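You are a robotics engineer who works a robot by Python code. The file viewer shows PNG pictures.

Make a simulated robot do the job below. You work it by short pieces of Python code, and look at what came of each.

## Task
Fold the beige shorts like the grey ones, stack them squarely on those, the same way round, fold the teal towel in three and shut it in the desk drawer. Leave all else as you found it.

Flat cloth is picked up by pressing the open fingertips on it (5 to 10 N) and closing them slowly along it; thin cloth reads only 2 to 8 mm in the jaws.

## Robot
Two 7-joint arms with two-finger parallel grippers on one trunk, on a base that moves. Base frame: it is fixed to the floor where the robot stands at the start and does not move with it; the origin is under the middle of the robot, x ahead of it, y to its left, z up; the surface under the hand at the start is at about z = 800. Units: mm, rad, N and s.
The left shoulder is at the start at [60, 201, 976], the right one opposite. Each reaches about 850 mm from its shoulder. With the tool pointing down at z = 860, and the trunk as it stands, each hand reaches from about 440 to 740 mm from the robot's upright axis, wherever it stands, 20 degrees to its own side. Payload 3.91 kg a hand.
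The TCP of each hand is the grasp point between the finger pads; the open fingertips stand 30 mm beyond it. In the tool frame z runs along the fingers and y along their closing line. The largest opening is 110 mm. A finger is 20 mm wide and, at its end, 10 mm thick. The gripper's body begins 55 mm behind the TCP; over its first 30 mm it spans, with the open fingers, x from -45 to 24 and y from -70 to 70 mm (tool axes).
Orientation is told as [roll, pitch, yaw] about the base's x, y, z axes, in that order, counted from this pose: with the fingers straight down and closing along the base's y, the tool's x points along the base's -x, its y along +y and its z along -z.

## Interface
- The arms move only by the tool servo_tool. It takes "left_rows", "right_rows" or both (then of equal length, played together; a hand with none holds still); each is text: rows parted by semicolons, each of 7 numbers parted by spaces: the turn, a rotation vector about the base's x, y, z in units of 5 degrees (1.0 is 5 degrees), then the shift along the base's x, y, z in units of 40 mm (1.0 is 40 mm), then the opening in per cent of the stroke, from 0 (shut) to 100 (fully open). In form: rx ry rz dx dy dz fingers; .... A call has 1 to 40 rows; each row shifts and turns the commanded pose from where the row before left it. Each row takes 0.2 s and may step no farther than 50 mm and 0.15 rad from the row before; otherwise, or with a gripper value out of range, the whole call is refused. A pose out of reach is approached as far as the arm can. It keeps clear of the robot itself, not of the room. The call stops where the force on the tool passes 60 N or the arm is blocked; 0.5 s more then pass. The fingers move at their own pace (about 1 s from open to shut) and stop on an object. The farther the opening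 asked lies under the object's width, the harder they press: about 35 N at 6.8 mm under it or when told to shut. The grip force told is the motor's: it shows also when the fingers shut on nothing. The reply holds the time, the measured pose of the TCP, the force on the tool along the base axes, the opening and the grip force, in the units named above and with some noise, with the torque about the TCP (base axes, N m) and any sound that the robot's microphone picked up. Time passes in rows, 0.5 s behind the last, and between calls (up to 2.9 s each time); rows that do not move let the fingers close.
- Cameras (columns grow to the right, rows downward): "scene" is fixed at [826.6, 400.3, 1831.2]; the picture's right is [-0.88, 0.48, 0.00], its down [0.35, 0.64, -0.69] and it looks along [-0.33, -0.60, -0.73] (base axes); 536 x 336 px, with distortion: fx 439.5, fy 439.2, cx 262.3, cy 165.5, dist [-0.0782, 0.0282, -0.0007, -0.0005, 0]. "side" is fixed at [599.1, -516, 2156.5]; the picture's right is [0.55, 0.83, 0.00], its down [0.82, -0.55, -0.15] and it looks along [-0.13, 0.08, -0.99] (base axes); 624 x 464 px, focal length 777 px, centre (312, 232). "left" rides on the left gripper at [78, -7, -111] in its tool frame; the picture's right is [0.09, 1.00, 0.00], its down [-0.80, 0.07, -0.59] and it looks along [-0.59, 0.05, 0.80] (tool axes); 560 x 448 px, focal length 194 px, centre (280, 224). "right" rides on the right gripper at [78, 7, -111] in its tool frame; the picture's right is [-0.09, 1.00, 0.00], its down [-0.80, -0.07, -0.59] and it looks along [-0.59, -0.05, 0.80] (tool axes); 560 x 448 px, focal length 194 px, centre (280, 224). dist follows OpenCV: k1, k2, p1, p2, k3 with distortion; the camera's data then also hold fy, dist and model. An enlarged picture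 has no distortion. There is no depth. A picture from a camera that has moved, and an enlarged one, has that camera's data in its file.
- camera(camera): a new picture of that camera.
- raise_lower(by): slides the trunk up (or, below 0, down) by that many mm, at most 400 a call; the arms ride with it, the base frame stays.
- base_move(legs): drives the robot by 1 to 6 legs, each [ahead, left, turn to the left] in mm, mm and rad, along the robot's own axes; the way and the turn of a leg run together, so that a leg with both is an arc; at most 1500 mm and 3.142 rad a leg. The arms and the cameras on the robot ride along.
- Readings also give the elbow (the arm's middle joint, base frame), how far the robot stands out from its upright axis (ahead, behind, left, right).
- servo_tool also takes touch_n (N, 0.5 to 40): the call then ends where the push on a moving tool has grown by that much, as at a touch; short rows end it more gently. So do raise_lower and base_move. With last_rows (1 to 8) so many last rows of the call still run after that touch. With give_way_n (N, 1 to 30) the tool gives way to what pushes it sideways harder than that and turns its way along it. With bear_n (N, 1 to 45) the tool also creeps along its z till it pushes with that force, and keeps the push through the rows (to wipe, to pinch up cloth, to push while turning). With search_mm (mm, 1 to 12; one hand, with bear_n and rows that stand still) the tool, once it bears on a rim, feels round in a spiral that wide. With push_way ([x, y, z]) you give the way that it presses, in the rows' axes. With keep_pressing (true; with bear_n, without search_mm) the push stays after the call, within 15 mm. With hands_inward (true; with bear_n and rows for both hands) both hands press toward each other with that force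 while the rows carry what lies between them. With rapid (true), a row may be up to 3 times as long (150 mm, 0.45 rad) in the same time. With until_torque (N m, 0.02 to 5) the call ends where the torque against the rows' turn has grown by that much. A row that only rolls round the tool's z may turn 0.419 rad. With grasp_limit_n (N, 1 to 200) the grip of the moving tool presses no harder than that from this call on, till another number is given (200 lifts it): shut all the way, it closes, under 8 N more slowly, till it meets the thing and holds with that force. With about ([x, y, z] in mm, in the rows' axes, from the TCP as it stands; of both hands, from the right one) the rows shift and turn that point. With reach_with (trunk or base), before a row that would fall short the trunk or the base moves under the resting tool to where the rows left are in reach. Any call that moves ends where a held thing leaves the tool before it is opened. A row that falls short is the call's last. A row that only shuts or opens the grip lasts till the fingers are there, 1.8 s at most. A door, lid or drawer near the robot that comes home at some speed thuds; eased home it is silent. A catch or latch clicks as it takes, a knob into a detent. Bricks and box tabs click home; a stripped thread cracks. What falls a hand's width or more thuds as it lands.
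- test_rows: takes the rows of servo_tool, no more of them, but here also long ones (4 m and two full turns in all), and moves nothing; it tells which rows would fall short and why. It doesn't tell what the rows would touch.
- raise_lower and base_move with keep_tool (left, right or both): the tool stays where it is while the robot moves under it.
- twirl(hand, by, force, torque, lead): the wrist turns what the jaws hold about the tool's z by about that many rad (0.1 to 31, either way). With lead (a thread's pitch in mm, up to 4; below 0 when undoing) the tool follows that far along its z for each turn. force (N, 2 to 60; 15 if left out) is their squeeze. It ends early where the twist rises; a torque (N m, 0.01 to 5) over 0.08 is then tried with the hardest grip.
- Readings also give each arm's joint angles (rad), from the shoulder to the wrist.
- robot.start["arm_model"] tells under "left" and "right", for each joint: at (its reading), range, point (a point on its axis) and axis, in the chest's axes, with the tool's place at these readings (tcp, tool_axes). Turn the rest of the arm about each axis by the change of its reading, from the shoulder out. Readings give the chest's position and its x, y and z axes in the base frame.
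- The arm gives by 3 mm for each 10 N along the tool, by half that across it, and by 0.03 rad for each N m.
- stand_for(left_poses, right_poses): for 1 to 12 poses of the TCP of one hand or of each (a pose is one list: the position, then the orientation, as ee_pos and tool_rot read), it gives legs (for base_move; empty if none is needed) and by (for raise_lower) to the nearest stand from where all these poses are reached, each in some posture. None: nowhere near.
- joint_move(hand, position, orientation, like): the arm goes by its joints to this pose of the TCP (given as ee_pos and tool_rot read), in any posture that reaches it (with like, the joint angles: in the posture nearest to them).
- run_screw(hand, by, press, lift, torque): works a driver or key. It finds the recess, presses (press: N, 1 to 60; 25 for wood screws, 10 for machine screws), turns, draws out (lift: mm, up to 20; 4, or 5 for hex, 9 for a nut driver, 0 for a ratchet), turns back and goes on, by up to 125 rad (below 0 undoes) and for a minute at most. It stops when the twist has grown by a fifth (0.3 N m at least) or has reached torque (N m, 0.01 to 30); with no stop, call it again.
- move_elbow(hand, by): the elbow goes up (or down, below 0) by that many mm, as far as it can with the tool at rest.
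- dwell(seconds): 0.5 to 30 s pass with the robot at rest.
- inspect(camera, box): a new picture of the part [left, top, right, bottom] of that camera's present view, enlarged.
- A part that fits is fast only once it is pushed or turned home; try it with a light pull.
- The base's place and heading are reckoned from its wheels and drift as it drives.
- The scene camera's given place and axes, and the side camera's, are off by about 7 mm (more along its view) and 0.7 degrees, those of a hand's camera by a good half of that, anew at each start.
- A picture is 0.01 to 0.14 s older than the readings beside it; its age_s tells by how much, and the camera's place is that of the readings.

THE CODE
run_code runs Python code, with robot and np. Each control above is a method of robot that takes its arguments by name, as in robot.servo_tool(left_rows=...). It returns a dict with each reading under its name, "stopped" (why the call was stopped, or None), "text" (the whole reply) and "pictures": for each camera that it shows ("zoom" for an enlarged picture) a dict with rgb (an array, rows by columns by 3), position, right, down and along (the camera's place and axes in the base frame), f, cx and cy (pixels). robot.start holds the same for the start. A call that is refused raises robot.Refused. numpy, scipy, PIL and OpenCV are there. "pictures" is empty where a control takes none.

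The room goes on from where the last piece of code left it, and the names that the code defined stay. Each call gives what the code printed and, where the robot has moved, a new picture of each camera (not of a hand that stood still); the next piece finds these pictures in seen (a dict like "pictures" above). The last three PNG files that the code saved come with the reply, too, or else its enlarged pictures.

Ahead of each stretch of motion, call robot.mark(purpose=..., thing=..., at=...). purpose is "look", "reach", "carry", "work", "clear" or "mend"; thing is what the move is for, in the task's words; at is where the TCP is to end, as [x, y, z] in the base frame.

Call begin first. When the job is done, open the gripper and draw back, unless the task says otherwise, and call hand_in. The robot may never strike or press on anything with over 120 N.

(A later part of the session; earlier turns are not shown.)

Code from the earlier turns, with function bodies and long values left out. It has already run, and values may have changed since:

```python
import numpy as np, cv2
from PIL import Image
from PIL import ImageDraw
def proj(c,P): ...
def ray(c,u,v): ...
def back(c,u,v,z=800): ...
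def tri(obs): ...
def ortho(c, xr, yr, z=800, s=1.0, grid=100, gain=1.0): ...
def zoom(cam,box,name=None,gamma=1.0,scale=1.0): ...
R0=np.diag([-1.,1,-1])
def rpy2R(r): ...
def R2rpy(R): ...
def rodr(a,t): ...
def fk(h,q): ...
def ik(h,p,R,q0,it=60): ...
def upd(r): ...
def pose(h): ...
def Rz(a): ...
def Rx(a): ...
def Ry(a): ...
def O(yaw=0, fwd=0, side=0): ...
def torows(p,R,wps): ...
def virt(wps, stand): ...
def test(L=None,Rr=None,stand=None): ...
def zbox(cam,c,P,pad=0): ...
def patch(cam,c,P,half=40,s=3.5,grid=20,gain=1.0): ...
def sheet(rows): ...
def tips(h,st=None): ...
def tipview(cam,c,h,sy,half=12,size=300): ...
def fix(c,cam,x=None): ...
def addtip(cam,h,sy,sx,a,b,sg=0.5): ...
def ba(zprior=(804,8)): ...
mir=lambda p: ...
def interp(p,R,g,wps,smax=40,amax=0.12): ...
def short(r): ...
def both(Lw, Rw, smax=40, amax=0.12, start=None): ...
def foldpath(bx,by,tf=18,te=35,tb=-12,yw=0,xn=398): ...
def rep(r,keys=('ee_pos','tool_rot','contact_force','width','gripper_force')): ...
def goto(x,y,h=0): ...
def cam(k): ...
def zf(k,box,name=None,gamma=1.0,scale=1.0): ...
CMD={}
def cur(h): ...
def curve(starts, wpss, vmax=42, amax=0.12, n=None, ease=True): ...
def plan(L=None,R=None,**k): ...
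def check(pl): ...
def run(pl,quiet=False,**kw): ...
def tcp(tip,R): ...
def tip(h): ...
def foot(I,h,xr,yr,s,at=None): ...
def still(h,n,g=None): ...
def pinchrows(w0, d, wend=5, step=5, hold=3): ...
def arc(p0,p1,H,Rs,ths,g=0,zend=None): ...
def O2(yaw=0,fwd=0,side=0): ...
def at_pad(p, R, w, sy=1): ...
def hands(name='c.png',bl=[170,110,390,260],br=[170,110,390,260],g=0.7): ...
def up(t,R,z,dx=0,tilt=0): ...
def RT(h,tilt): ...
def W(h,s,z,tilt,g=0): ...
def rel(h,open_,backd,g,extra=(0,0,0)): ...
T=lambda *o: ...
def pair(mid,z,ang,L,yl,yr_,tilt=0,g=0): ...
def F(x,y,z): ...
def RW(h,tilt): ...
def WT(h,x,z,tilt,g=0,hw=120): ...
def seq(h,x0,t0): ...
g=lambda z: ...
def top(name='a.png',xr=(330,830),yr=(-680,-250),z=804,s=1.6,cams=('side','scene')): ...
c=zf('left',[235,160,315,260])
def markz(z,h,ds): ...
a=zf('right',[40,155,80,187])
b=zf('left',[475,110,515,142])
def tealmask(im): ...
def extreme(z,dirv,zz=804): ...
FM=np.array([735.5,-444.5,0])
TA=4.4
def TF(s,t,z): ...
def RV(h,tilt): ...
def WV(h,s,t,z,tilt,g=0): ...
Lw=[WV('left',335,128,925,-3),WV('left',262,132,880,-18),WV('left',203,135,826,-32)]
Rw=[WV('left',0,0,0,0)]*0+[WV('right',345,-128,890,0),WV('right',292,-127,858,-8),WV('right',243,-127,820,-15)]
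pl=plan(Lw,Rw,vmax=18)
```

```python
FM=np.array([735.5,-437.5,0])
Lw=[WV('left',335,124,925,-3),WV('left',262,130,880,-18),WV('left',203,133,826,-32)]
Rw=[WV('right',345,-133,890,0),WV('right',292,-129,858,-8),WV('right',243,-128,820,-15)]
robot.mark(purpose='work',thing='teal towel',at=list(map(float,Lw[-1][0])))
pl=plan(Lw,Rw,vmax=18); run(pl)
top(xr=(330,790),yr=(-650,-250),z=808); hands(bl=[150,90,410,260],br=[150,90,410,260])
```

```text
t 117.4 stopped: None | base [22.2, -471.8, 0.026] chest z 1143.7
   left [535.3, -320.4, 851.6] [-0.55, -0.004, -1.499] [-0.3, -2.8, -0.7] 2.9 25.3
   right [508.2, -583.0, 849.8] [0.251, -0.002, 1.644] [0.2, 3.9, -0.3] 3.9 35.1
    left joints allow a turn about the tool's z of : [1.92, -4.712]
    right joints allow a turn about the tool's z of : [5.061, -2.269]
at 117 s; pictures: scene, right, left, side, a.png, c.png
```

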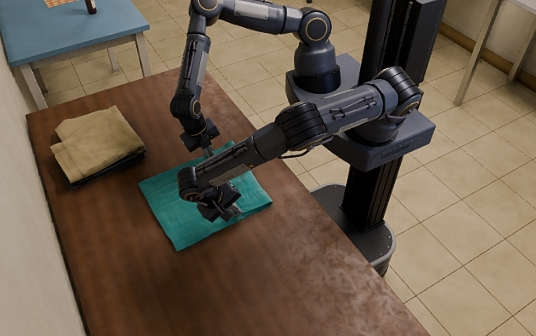

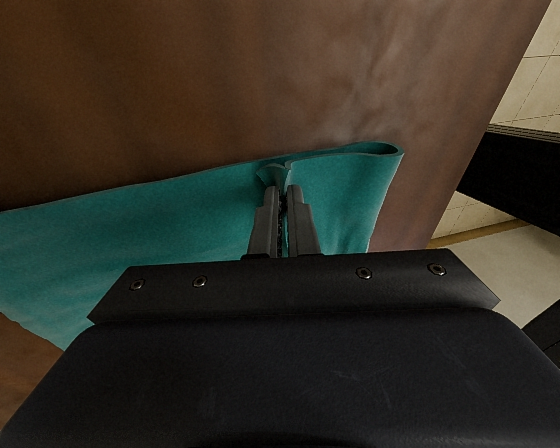

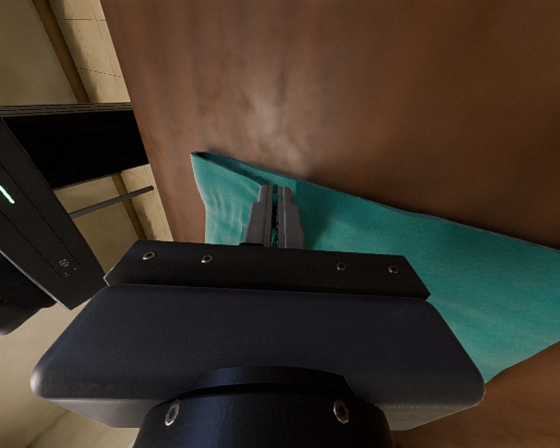

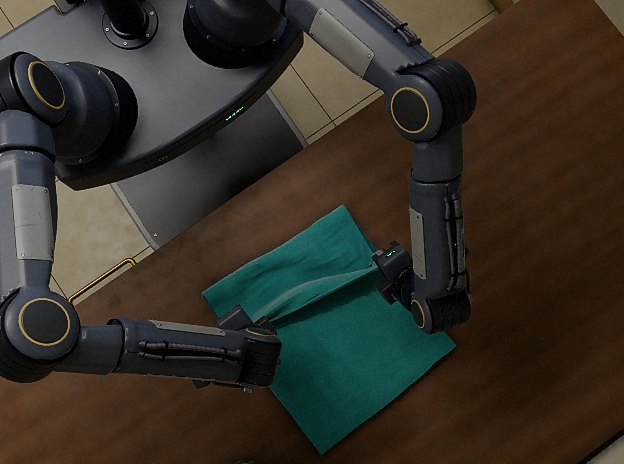

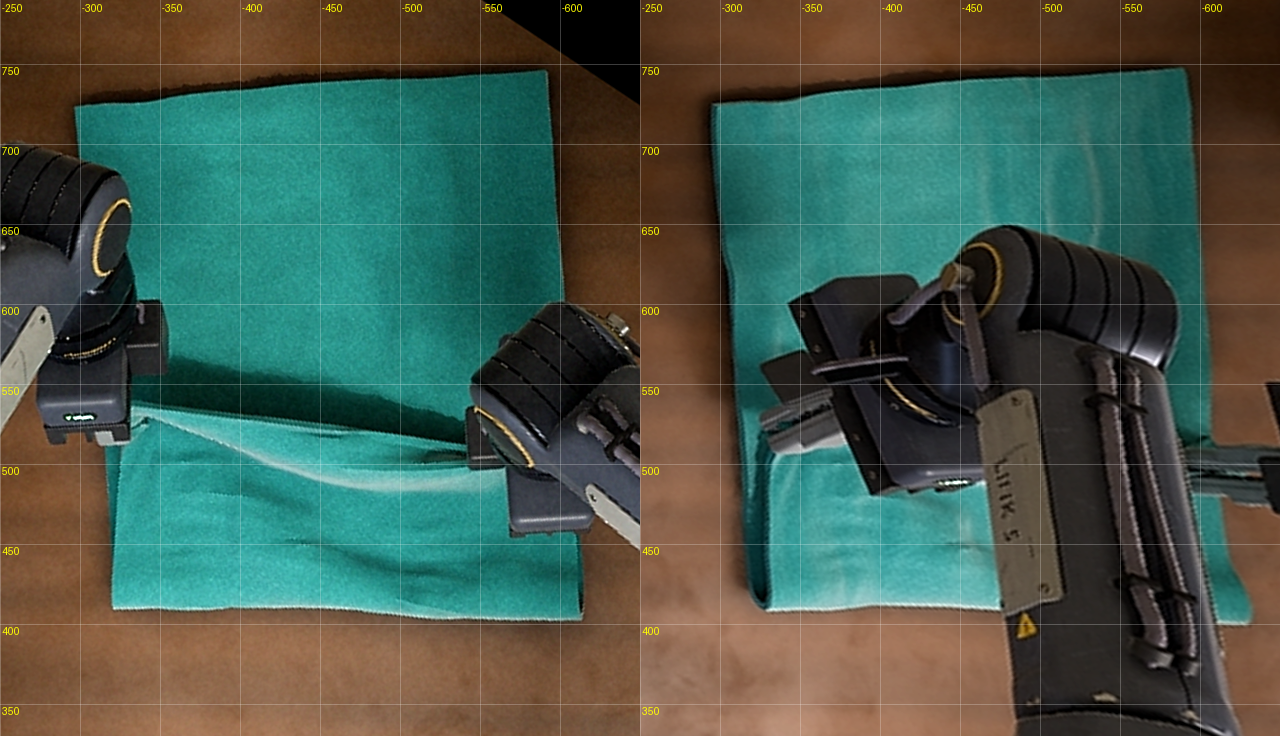

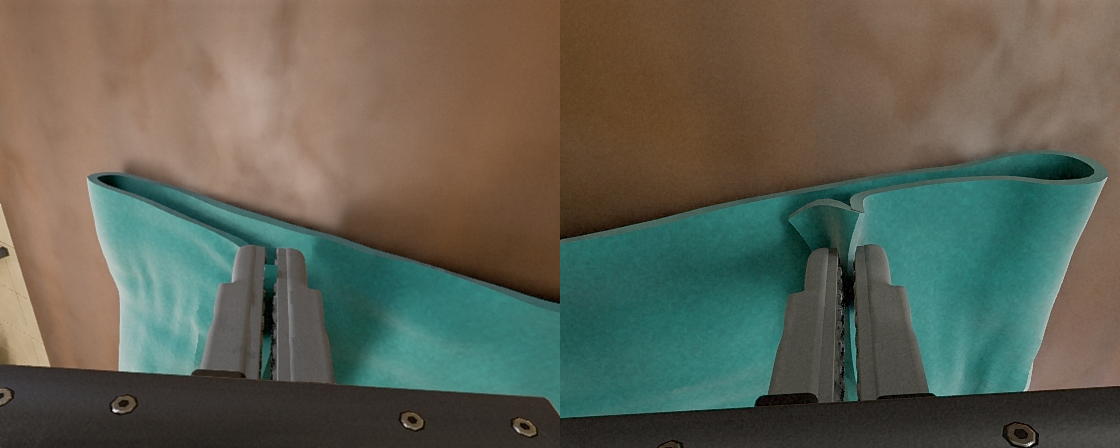

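```python
a=zf('side',[190,195,410,350],'a.png',0.6,2)
b=zf('scene',[195,135,285,225],'b.png',0.6,2)
print(tip('left'),tip('right'))
cl,cr=cam('left'),cam('right')
sheet([[ortho(cl,(380,600),(-400,-280),812,3.5,20,1.3),ortho(cr,(380,600),(-640,-520),812,3.5,20,1.6)]]).save('c.png')
```

```text
[ 519.7 -321.6  826. ] [ 500.8 -583.5  820.7]
at 117 s; pictures: a.png, b.png, c.png
```

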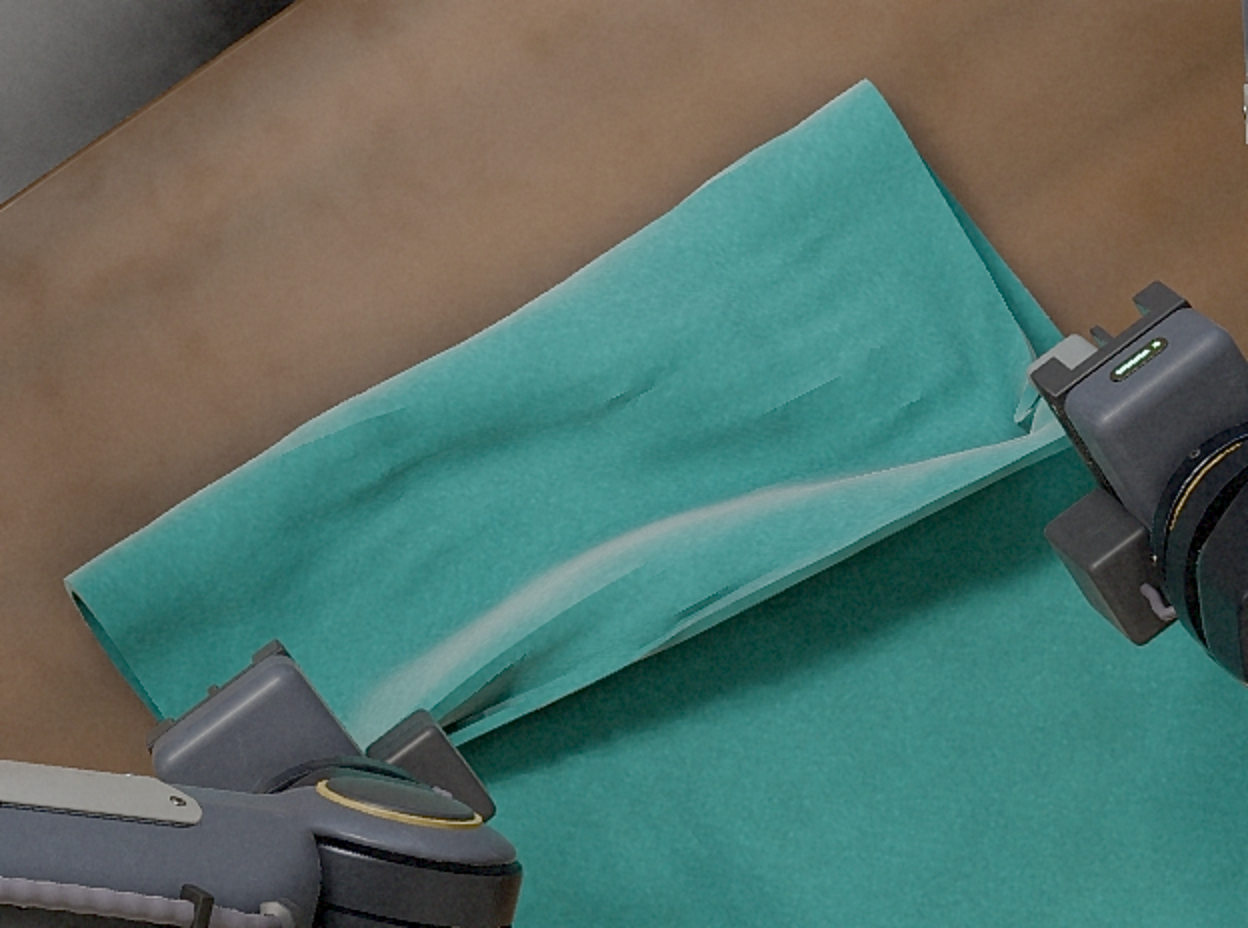

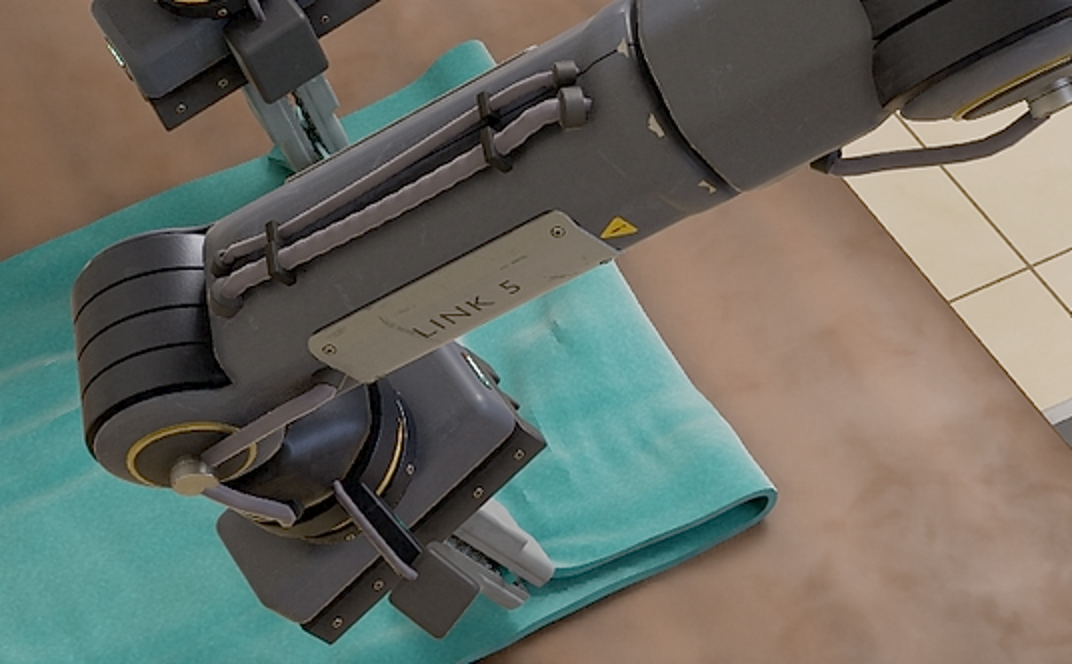

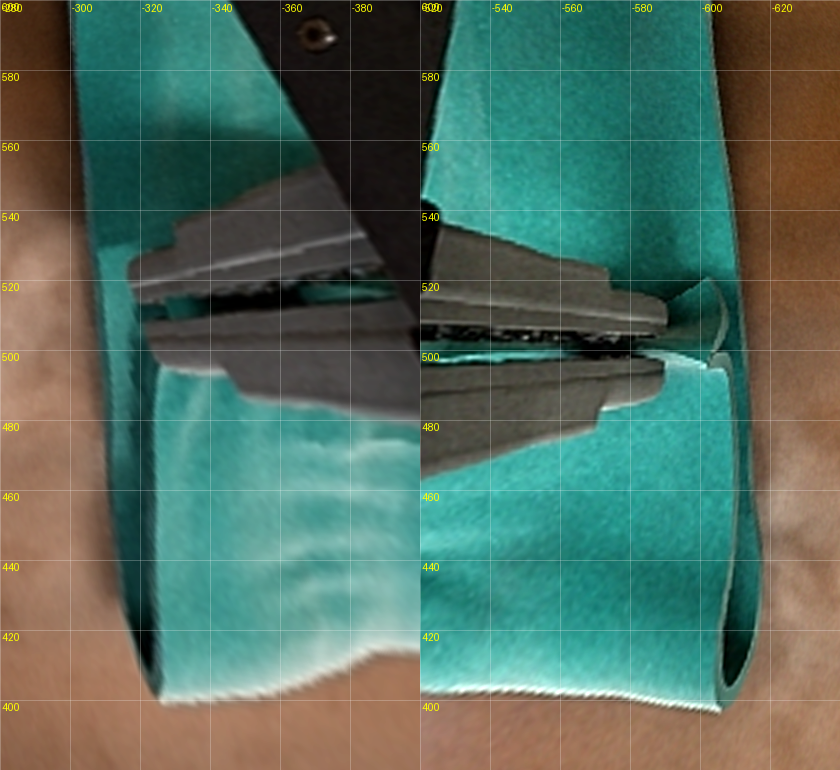

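```python
robot.mark(purpose='mend',thing='teal towel',at=list(map(float,WV('left',240,131,826,-30)[0])))
Lw=[WV('left',235,126,858,-28),WV('left',268,124,862,-25),WV('left',240,131,826,-30)]
Rw=[WV('right',238,-128,832,-15),WV('right',230,-128,835,-15),WV('right',218,-128,820,-15)]
pl=plan(Lw,Rw,vmax=15)
if check(pl): run(pl)
top(xr=(330,790),yr=(-650,-250),z=808)
```

```text
11 rows: every row is in reach
t 120.0 stopped: None | base [22.2, -471.8, 0.026] chest z 1143.7
   left [501.5, -323.2, 851.7] [-0.529, 0.005, -1.489] [0.3, -0.7, -0.1] 2.9 25.1
   right [535.5, -581.7, 848.8] [0.265, 0.003, 1.651] [-0.5, 1.5, -0.6] 3.9 35.6
    left joints allow a turn about the tool's z of : [2.094, -4.887]
    right joints allow a turn about the tool's z of : [5.061, -2.094]
at 120 s; pictures: scene, right, left, side, a.png
```

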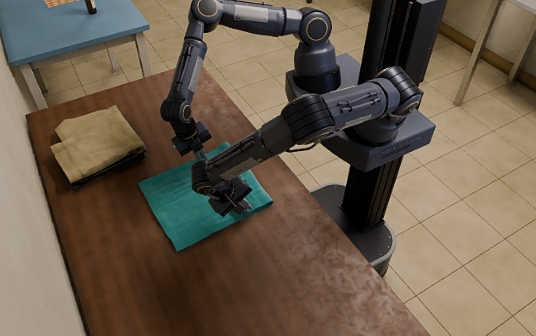

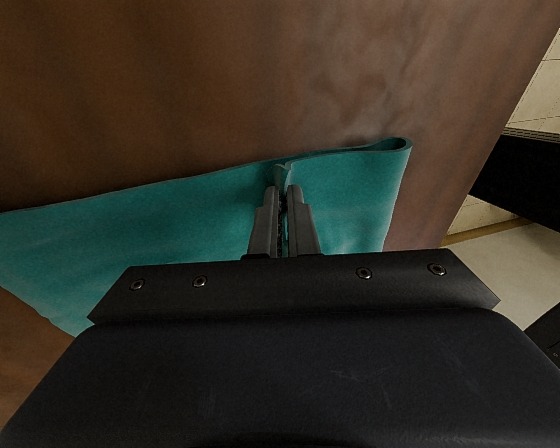

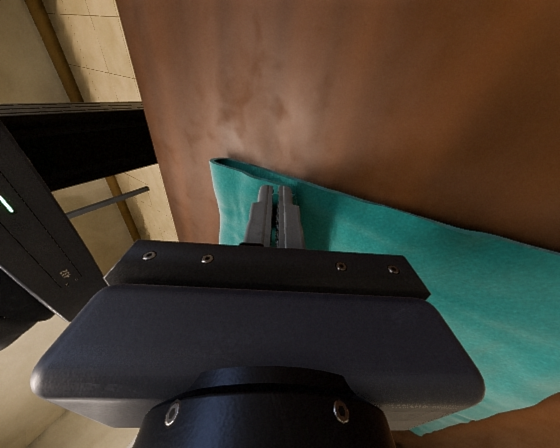

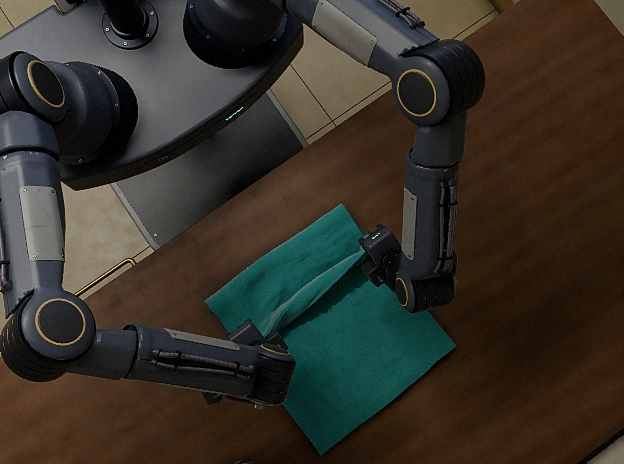

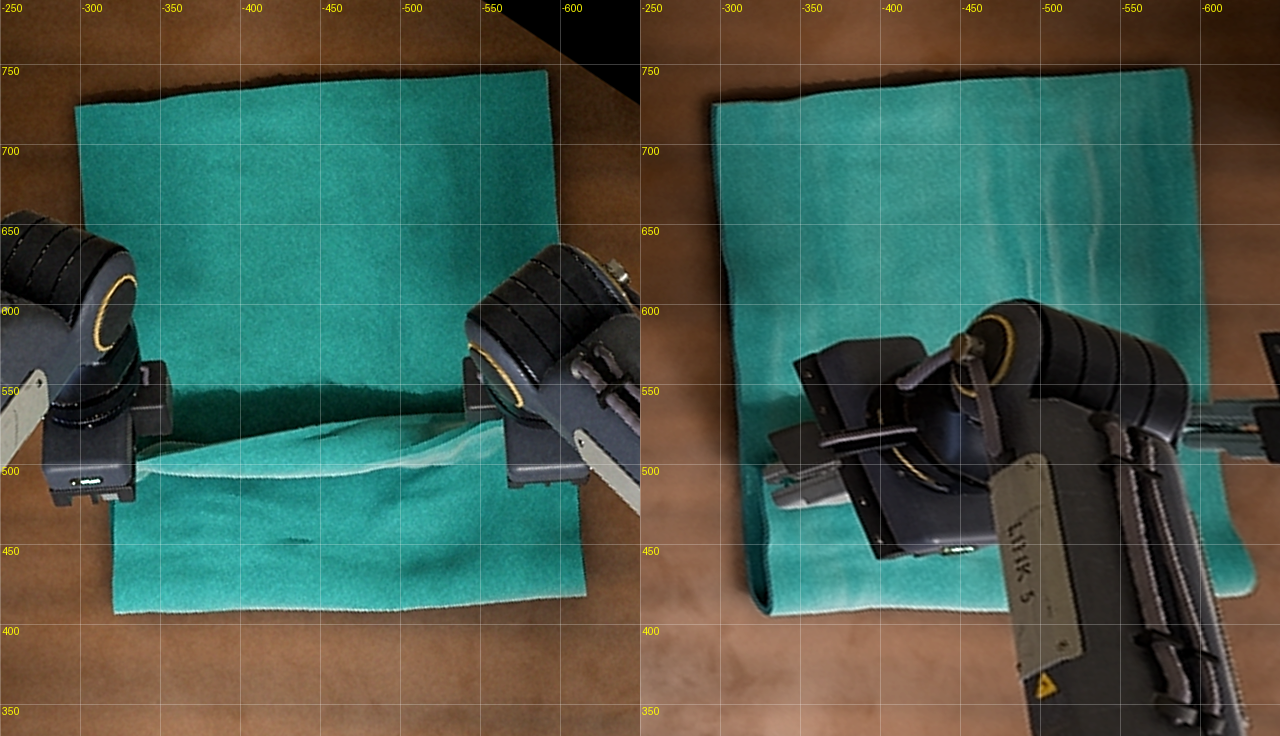

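```python
robot.mark(purpose='work',thing='teal towel',at=list(map(float,WV('left',168,139,826,-35)[0])))
def WY(h,s,t,z,tilt,yaw,g=0): R=Rz(yaw)@RV(h,tilt); return (tcp(TF(s,t,z),R),R,g)
l0=cur('left'); l0=(l0[0],l0[1],0)
Lp=[l0]*4; Rp=[WV('right',216,-128,820,-13,15),WV('right',212,-128,820,-10,28),WV('right',206,-128,821,-6,42),WV('right',202,-128,824,-3,48)]
o=curve([Lp[-1],Rp[-1]],[[WY('left',205,135,832,-32,-15),WY('left',170,139,826,-35,-33)],[WV('right',190,-128,858,0,48),WV('right',130,-128,880,5,44)]],vmax=14)
pl={'left':Lp+o[0],'right':Rp+o[1]}
if check(pl): run(pl)
top(xr=(330,790),yr=(-650,-250),z=808); hands(bl=[150,90,410,260],br=[150,90,410,260])
```

```text
13 rows: every row is in reach
t 123.0 stopped: None | base [22.2, -471.8, 0.026] chest z 1144.1
   left [571.4, -320.4, 851.3] [-0.611, 0.002, -2.067] [0.1, 0.3, -0.1] 2.9 25.2
   right [613.0, -575.3, 909.5] [-0.075, -0.002, 1.649] [0.4, -0.3, -0.3] 49.6 0.1
    left joints allow a turn about the tool's z of : [1.396, -4.887]
    right joints allow a turn about the tool's z of : [5.061, -2.094]
at 123 s; pictures: scene, right, left, side, a.png, c.png
```

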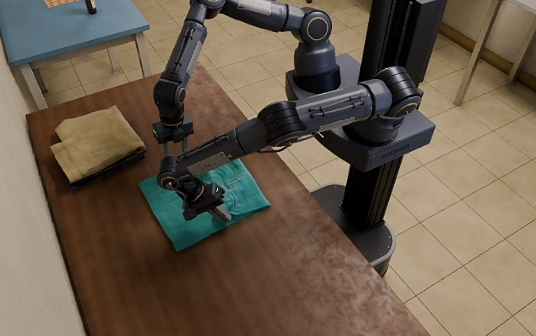

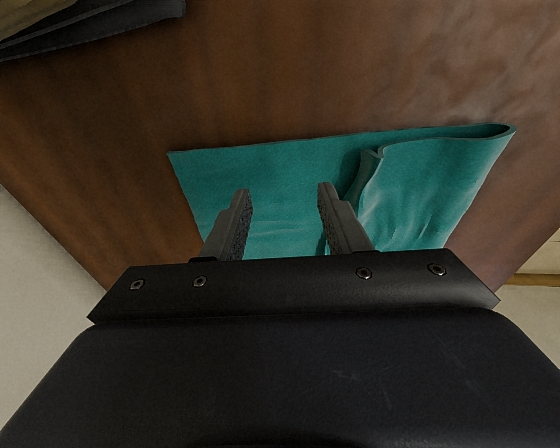

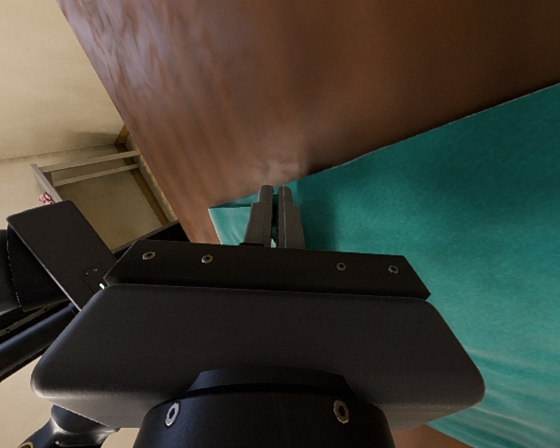

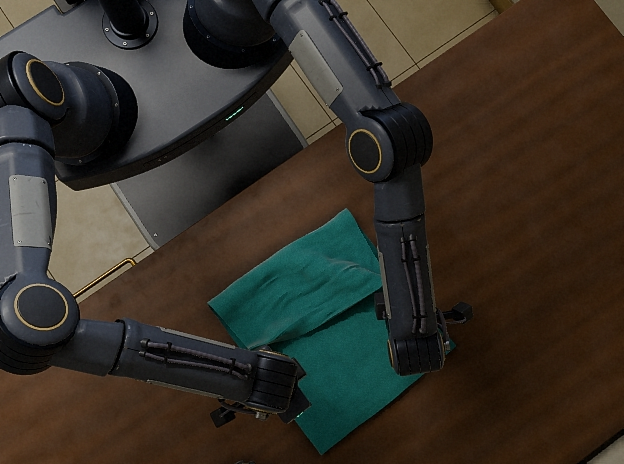

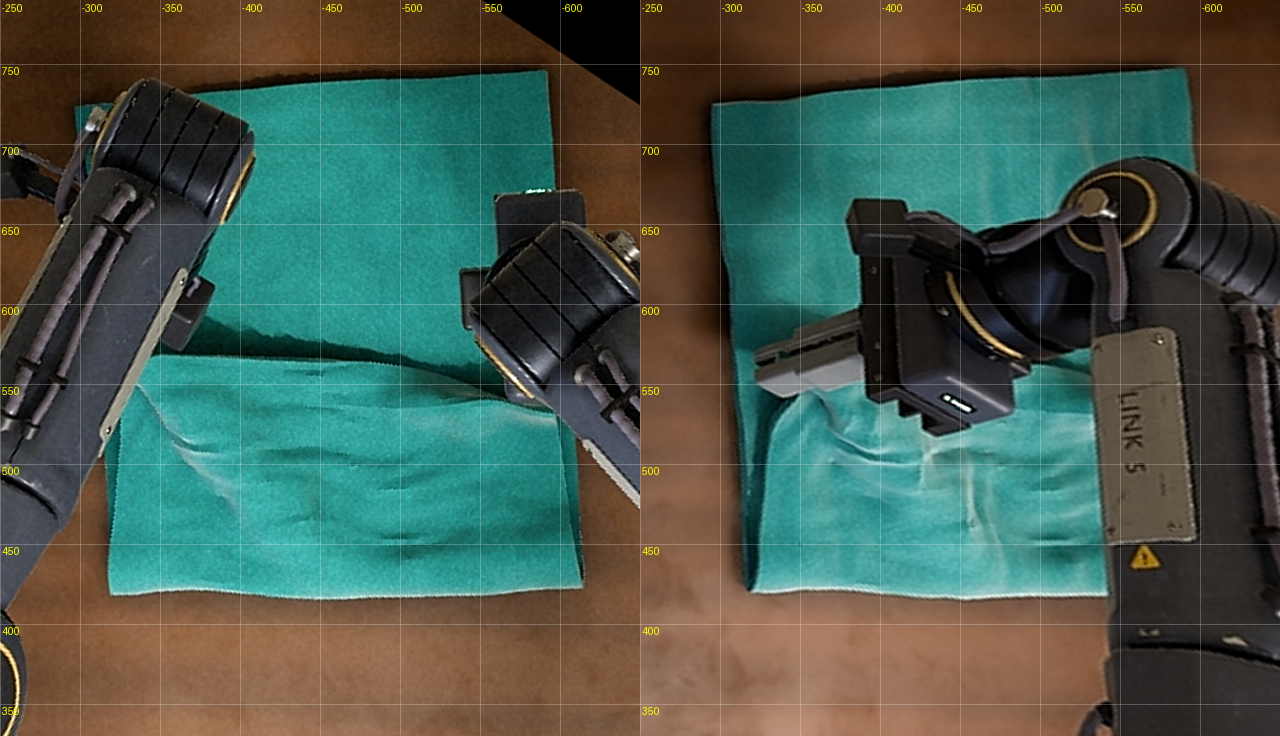

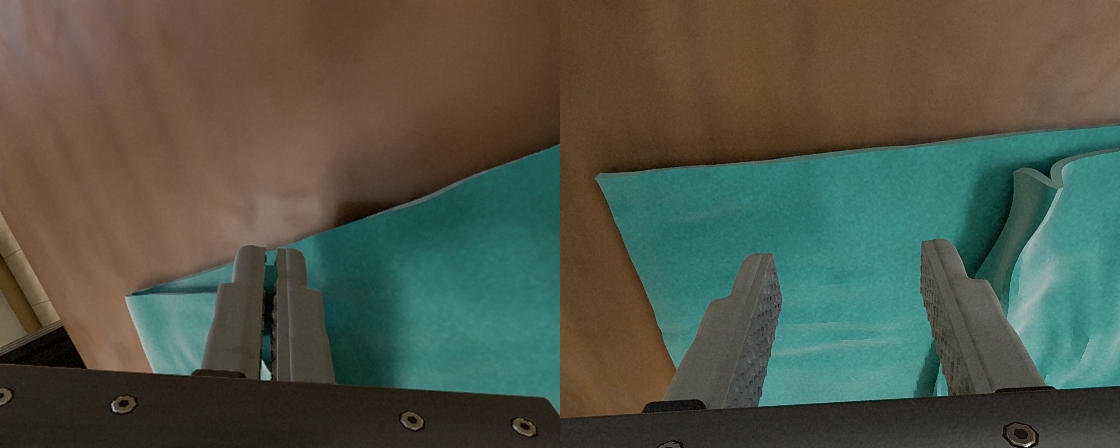

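```python
a=zf('right',[335,130,415,250]); cr=a
g(a).resize((1120,896),Image.BICUBIC).save('a.png')
b=zf('side',[230,315,300,370]); g(b).resize((936,696),Image.BICUBIC).save('b.png')
```

```text
at 123 s; pictures: a.png, b.png
```

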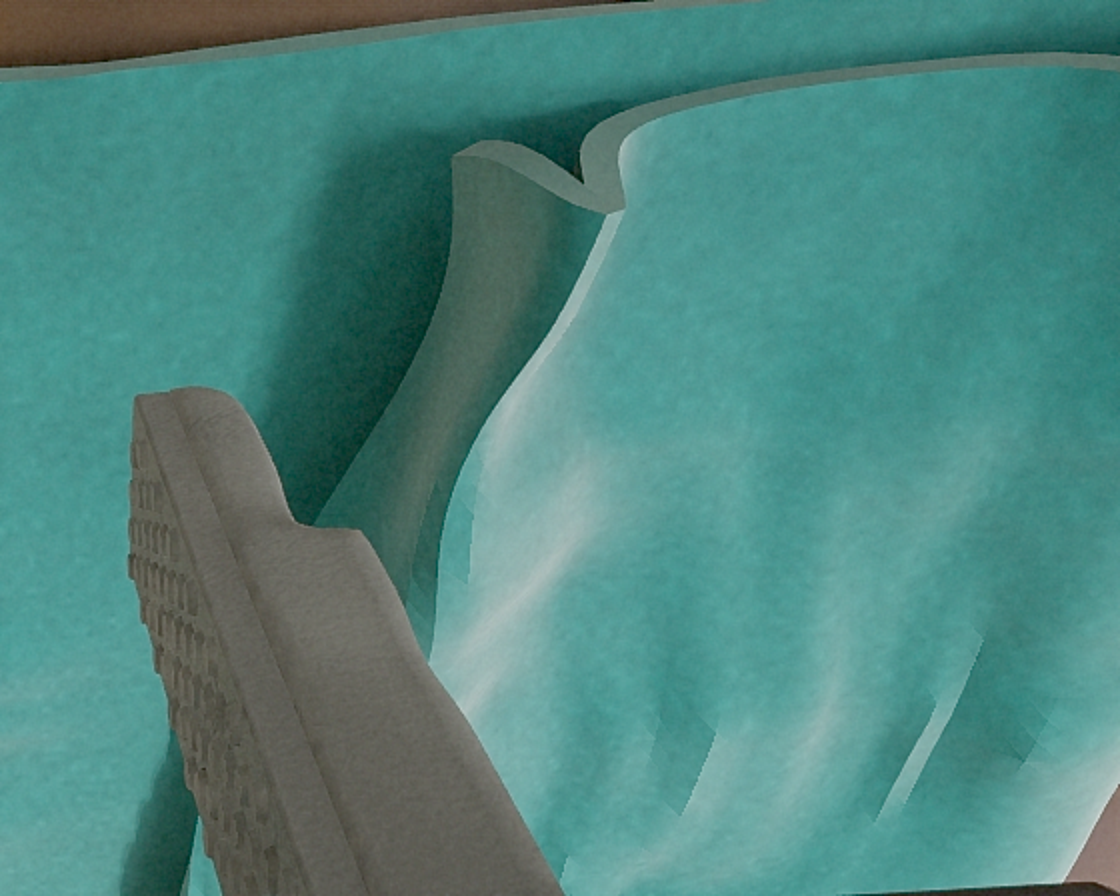

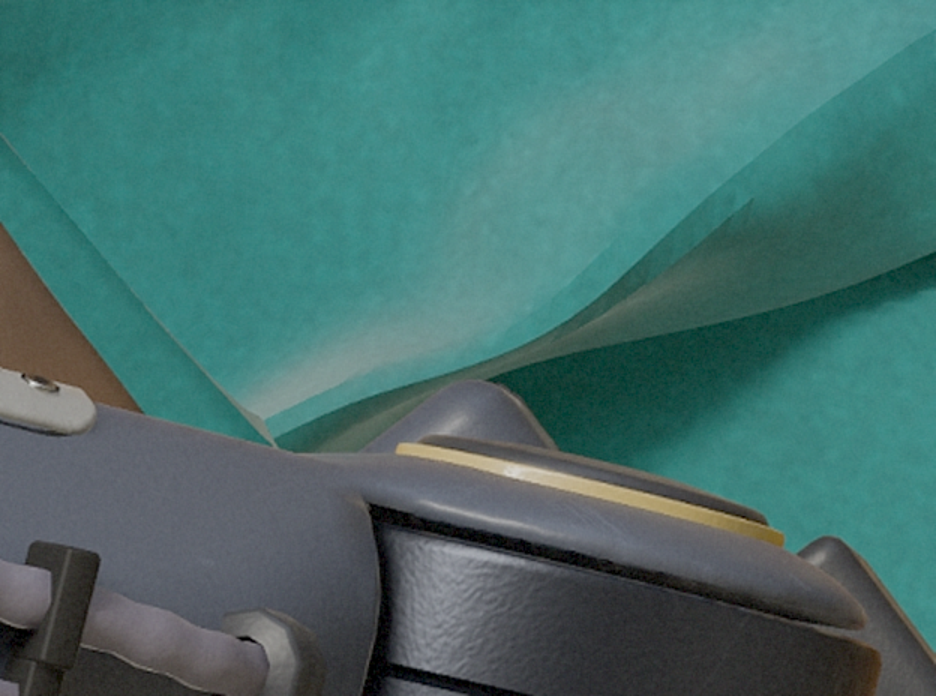

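```python
def shift(c,d): c=dict(c); c['position']=c['position']+np.array(d); return c
DR=np.array([0,7.,0])
P,e_=tri([(a,620/2,208/2),(shift(b,DR),268/1.5,418/1.5)]); print(P,e_)
def backy(c,u,v,y): d=ray(c,u,v); return c['position']+d*(y-c['position'][1])/d[1]
for n_,uv in(('corner',(455,158)),('tail low',(490,148)),('base',(625,122)),('flap',(900,75))): print(n_,backy(a,uv[0]/2,uv[1]/2,P[1]-2))
print('ridge',tri([(a,500/2,400/2),(shift(b,DR),540/1.5,342/1.5)]))
```

```text
[ 529.9 -587.6  823.5] [array([-3.,  2.]), array([-3.7, -0.8])]
corner [ 545.8 -589.6  808.9]
tail low [ 540.1 -589.6  804.2]
base [ 518.2 -589.6  790.9]
flap [ 468.5 -589.6  763.3]
ridge (array([ 537.4, -554.5,  812.5]), [array([-18.6,   8.9]), array([-24.2,  -9.7])])
at 123 s; pictures: none, as the robot has not moved
```

```python
robot.mark(purpose='mend',thing='teal towel',at=[531,-578,837])
p,R,_=cur('left'); yv=R[:,1]*np.sign(R[2,1])   # closing line, pointing upward
RRf=Rz(10)@Rz(90)@R0
Lw=[(p+yv*4,R,10),(p+yv*9,R,22),(p+yv*11-R[:,2]*25,R,26),WY('left',130,135,885,-12,-12,31)]
Rw=[(tcp([585,-576,872],RRf),RRf,36),(tcp([548,-578,855],RRf),RRf,24),(tcp([532,-578,835],RRf),RRf,21/1.1),(tcp([531.5,-578,812],RRf),RRf,21/1.1)]
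pl=plan(Lw,Rw,vmax=18)
if check(pl): run(pl)
hands(bl=[150,90,410,260],br=[230,130,340,240])
```

```text
12 rows: every row is in reach
t 125.9 stopped: None | base [22.2, -471.8, 0.024] chest z 1144.3
   left [601.7, -313.4, 914.7] [-0.211, -0.002, -1.707] [0.1, 0.0, -0.1] 33.1 0.1
   right [531.7, -577.8, 842.2] [-0.007, 0.0, 1.747] [0.3, 0.0, 0.0] 19.9 0.0
    left joints allow a turn about the tool's z of : [1.745, -4.887]
    right joints allow a turn about the tool's z of : [5.236, -2.269]
at 126 s; pictures: scene, right, left, side, c.png
```

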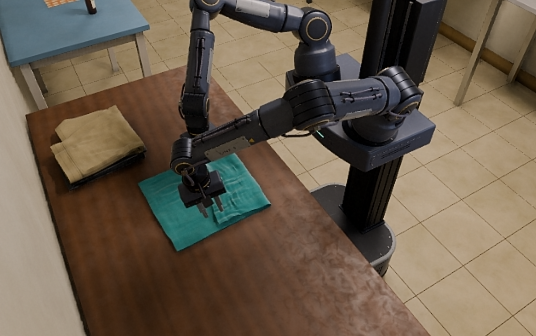

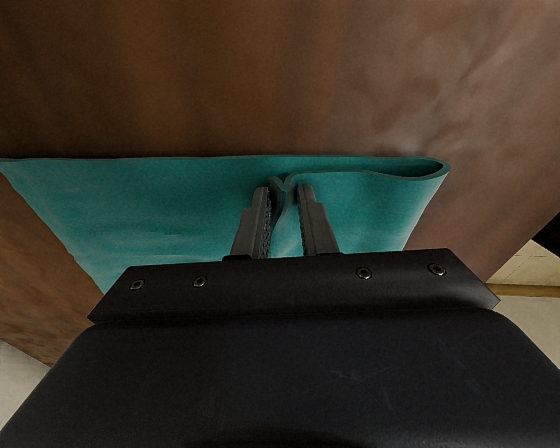

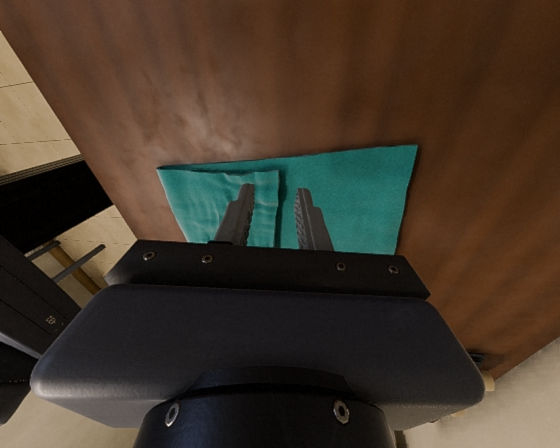

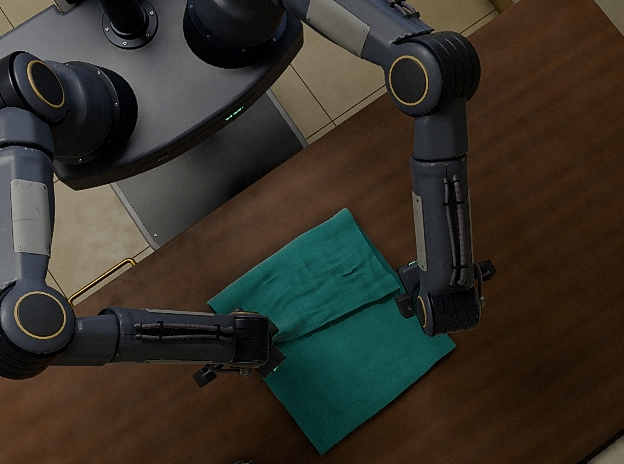

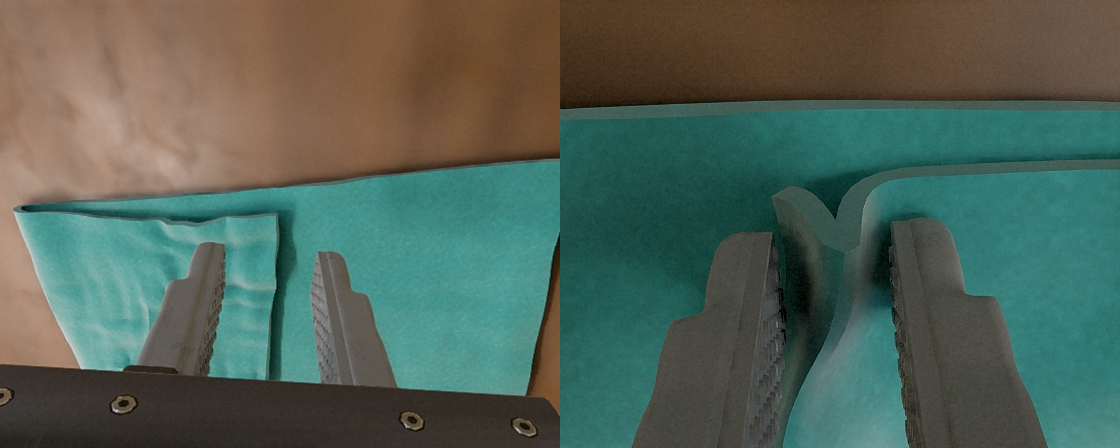

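```python
G2=20/1.1
pl={'right':[(tcp(p,RRf),RRf,G2) for p in([533,-578,822],[530,-578,829],[522,-579,829],[520,-579,822],[519,-579,815],[519,-579,810.5])]}
run(pl,quiet=True)
def spreadrows(w0,w1,d,step=6,pre=3):
    d=np.array(d,float); rows=['0 0 0 0 0 0 %.2f'%(w0/1.1)]*pre; w=w0
    for x in np.linspace(w0,w1,int(np.ceil((w1-w0)/step))+1)[1:]:
        s=d*(x-w)/2/40; rows.append('0 0 0 %.4f %.4f %.4f %.2f'%(*s,x/1.1)); w=x
    return '; '.join(rows)
r=rep(robot.servo_tool(right_rows=spreadrows(20,50,[0.99,0.14,0]),bear_n=2.5)); CMD['right']=50/1.1; print(tip('right'))
a=zf('right',[200,130,360,240],'c.png',0.6,1.5)
```

```text
t 129.5 stopped: None | base [22.2, -471.8, 0.024] chest z 1144.3
   left [600.9, -313.5, 914.1] [-0.213, -0.002, -1.707] [0.0, 0.2, 0.0] 33.1 0.0
   right [534.3, -577.0, 838.0] [0.005, 0.002, 1.744] [-0.8, -0.1, 2.0] 50.5 0.0
    right joints allow a turn about the tool's z of : [5.236, -2.269]
[ 534.2 -577.1  808. ]
at 130 s; pictures: scene, right, side, c.png
```

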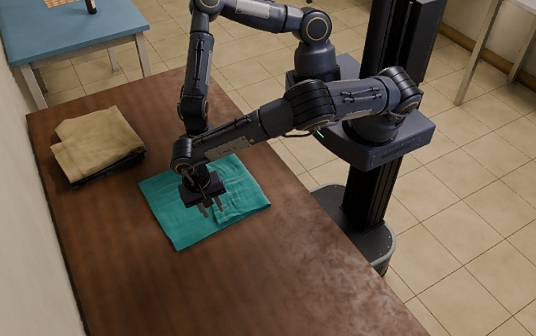

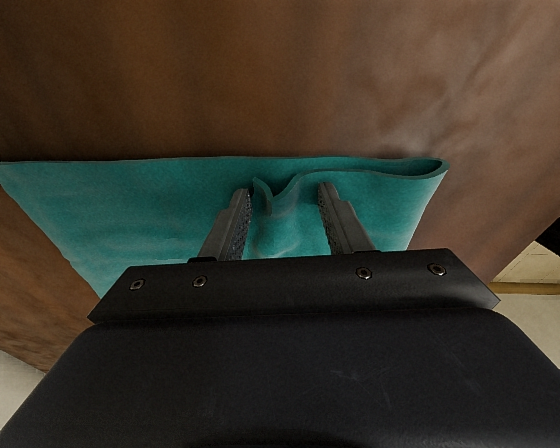

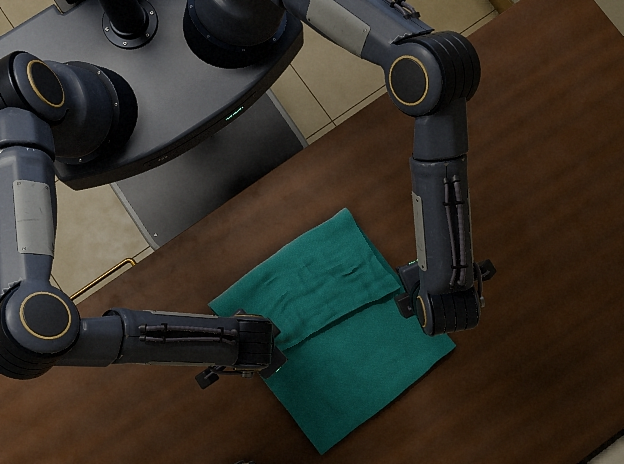

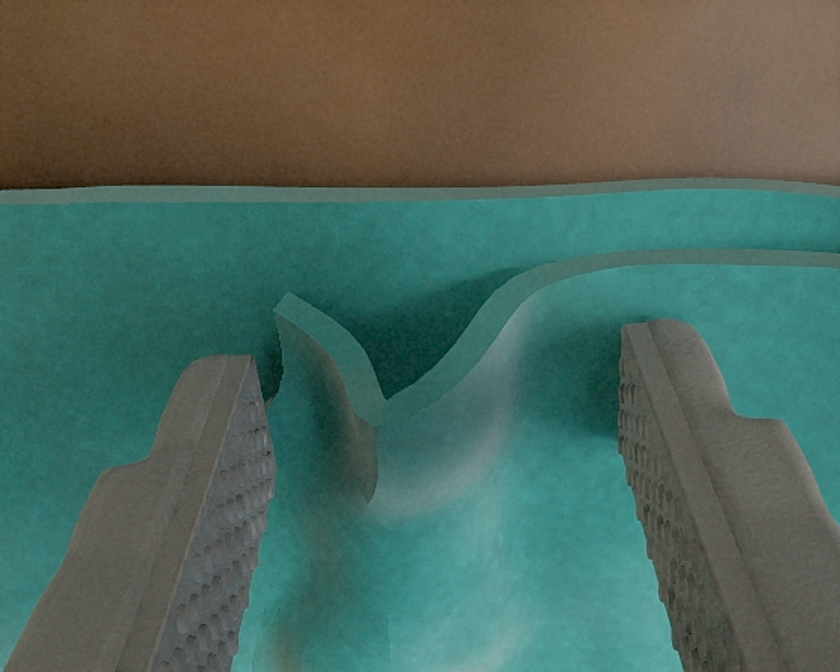

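```python
top(xr=(330,790),yr=(-650,-250),z=806)
cl,cr=cam('left'),cam('right')
G3=32/1.1
def fold2(st=None):
    Lw=[WV('left',70,130,860,-4,G3),WV('left',22,128,825,0,G3),WV('left',22,128,803,0,G3),WV('left',80,128,880,5),WV('left',150,128,900,15),WV('left',251,128,825,30)]
    Rw=[WV('right',150,-128,850,0,G3),WV('right',22,-128,825,0,G3),WV('right',22,-128,803,0,G3),WV('right',80,-128,880,5),WV('right',150,-128,900,15),WV('right',264,-128,825,30)]
    return plan(Lw,Rw)
check(fold2())
```

```text
17 rows: every row is in reach
at 130 s; pictures: scene, side, a.png
```

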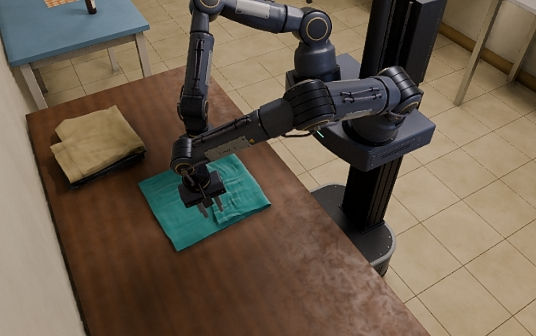

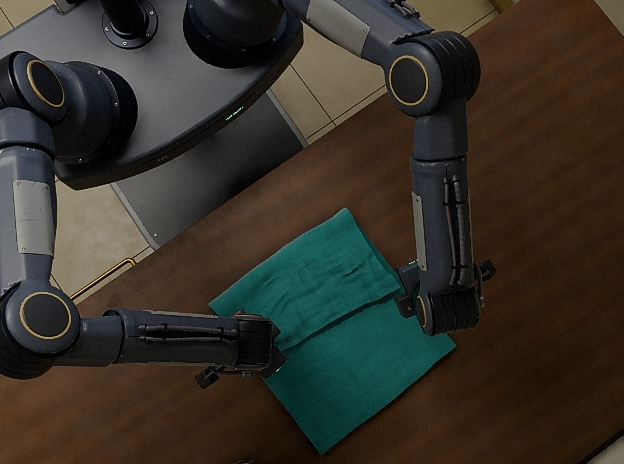

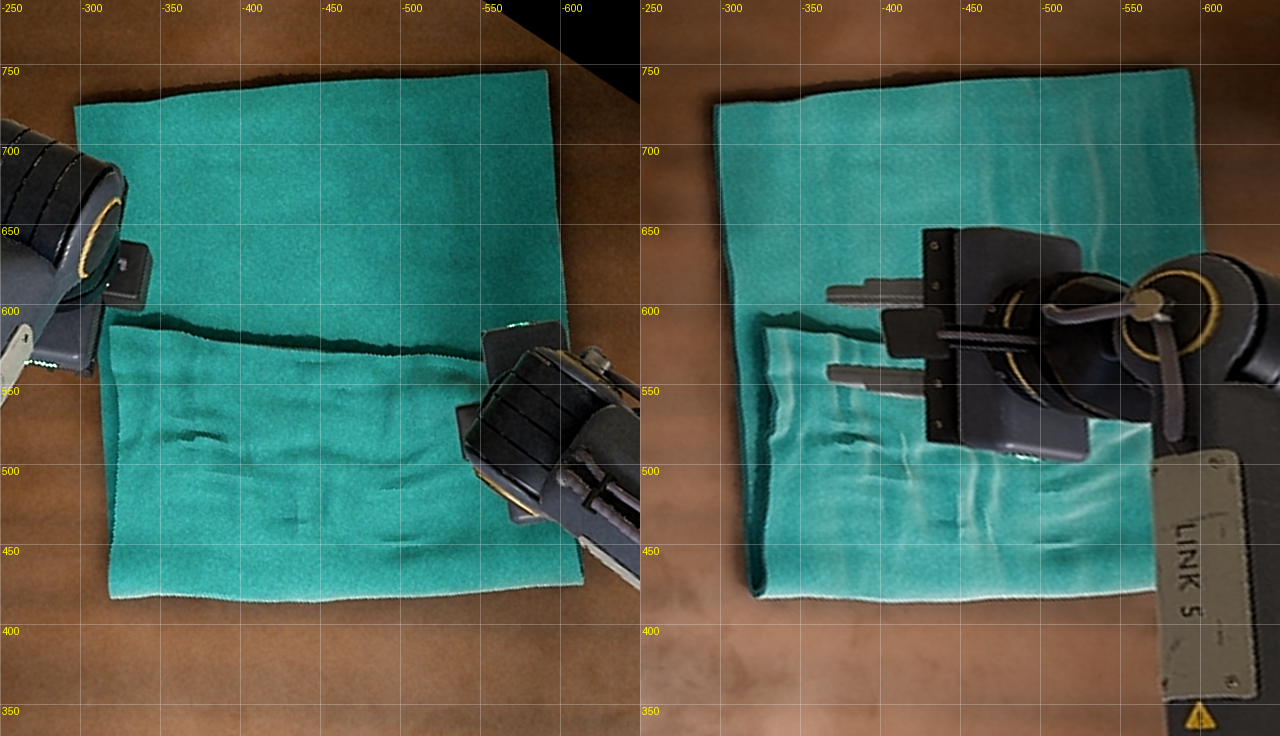

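```python
robot.mark(purpose='reach',thing='teal towel',at=list(map(float,WV('left',22,128,804,0)[0])))
Lw=[WV('left',110,133,880,-9,G3),WV('left',45,129,850,-2,G3),WV('left',22,128,818,0,G3)]
Rw=[(tcp([540,-577,842],RRf),RRf,45),WV('right',55,-128,845,0,G3),WV('right',22,-128,818,0,G3)]
pl=plan(Lw,Rw,vmax=32)
if check(pl): run(pl)
cl,cr=cam('left'),cam('right')
A=foot(ortho(cl,(650,770),(-370,-250),804,4,20,1.4),'left',(650,770),(-370,-250),4)
B=foot(ortho(cr,(670,790),(-630,-510),804,4,20,1.8),'right',(670,790),(-630,-510),4)
sheet([[A,B]]).save('a.png')
```

```text
10 rows: every row is in reach
t 132.9 stopped: None | base [22.2, -471.8, 0.026] chest z 1142.7
   left [704.6, -311.6, 847.7] [0.005, 0.0, -1.492] [0.1, 0.5, -0.5] 33.1 0.1
   right [723.9, -567.4, 848.0] [-0.004, 0.004, 1.644] [0.2, -0.3, -0.2] 31.5 0.0
    left joints allow a turn about the tool's z of : [1.745, -4.363]
    right joints allow a turn about the tool's z of : [4.363, -1.571]
at 133 s; pictures: scene, right, left, side, a.png
```

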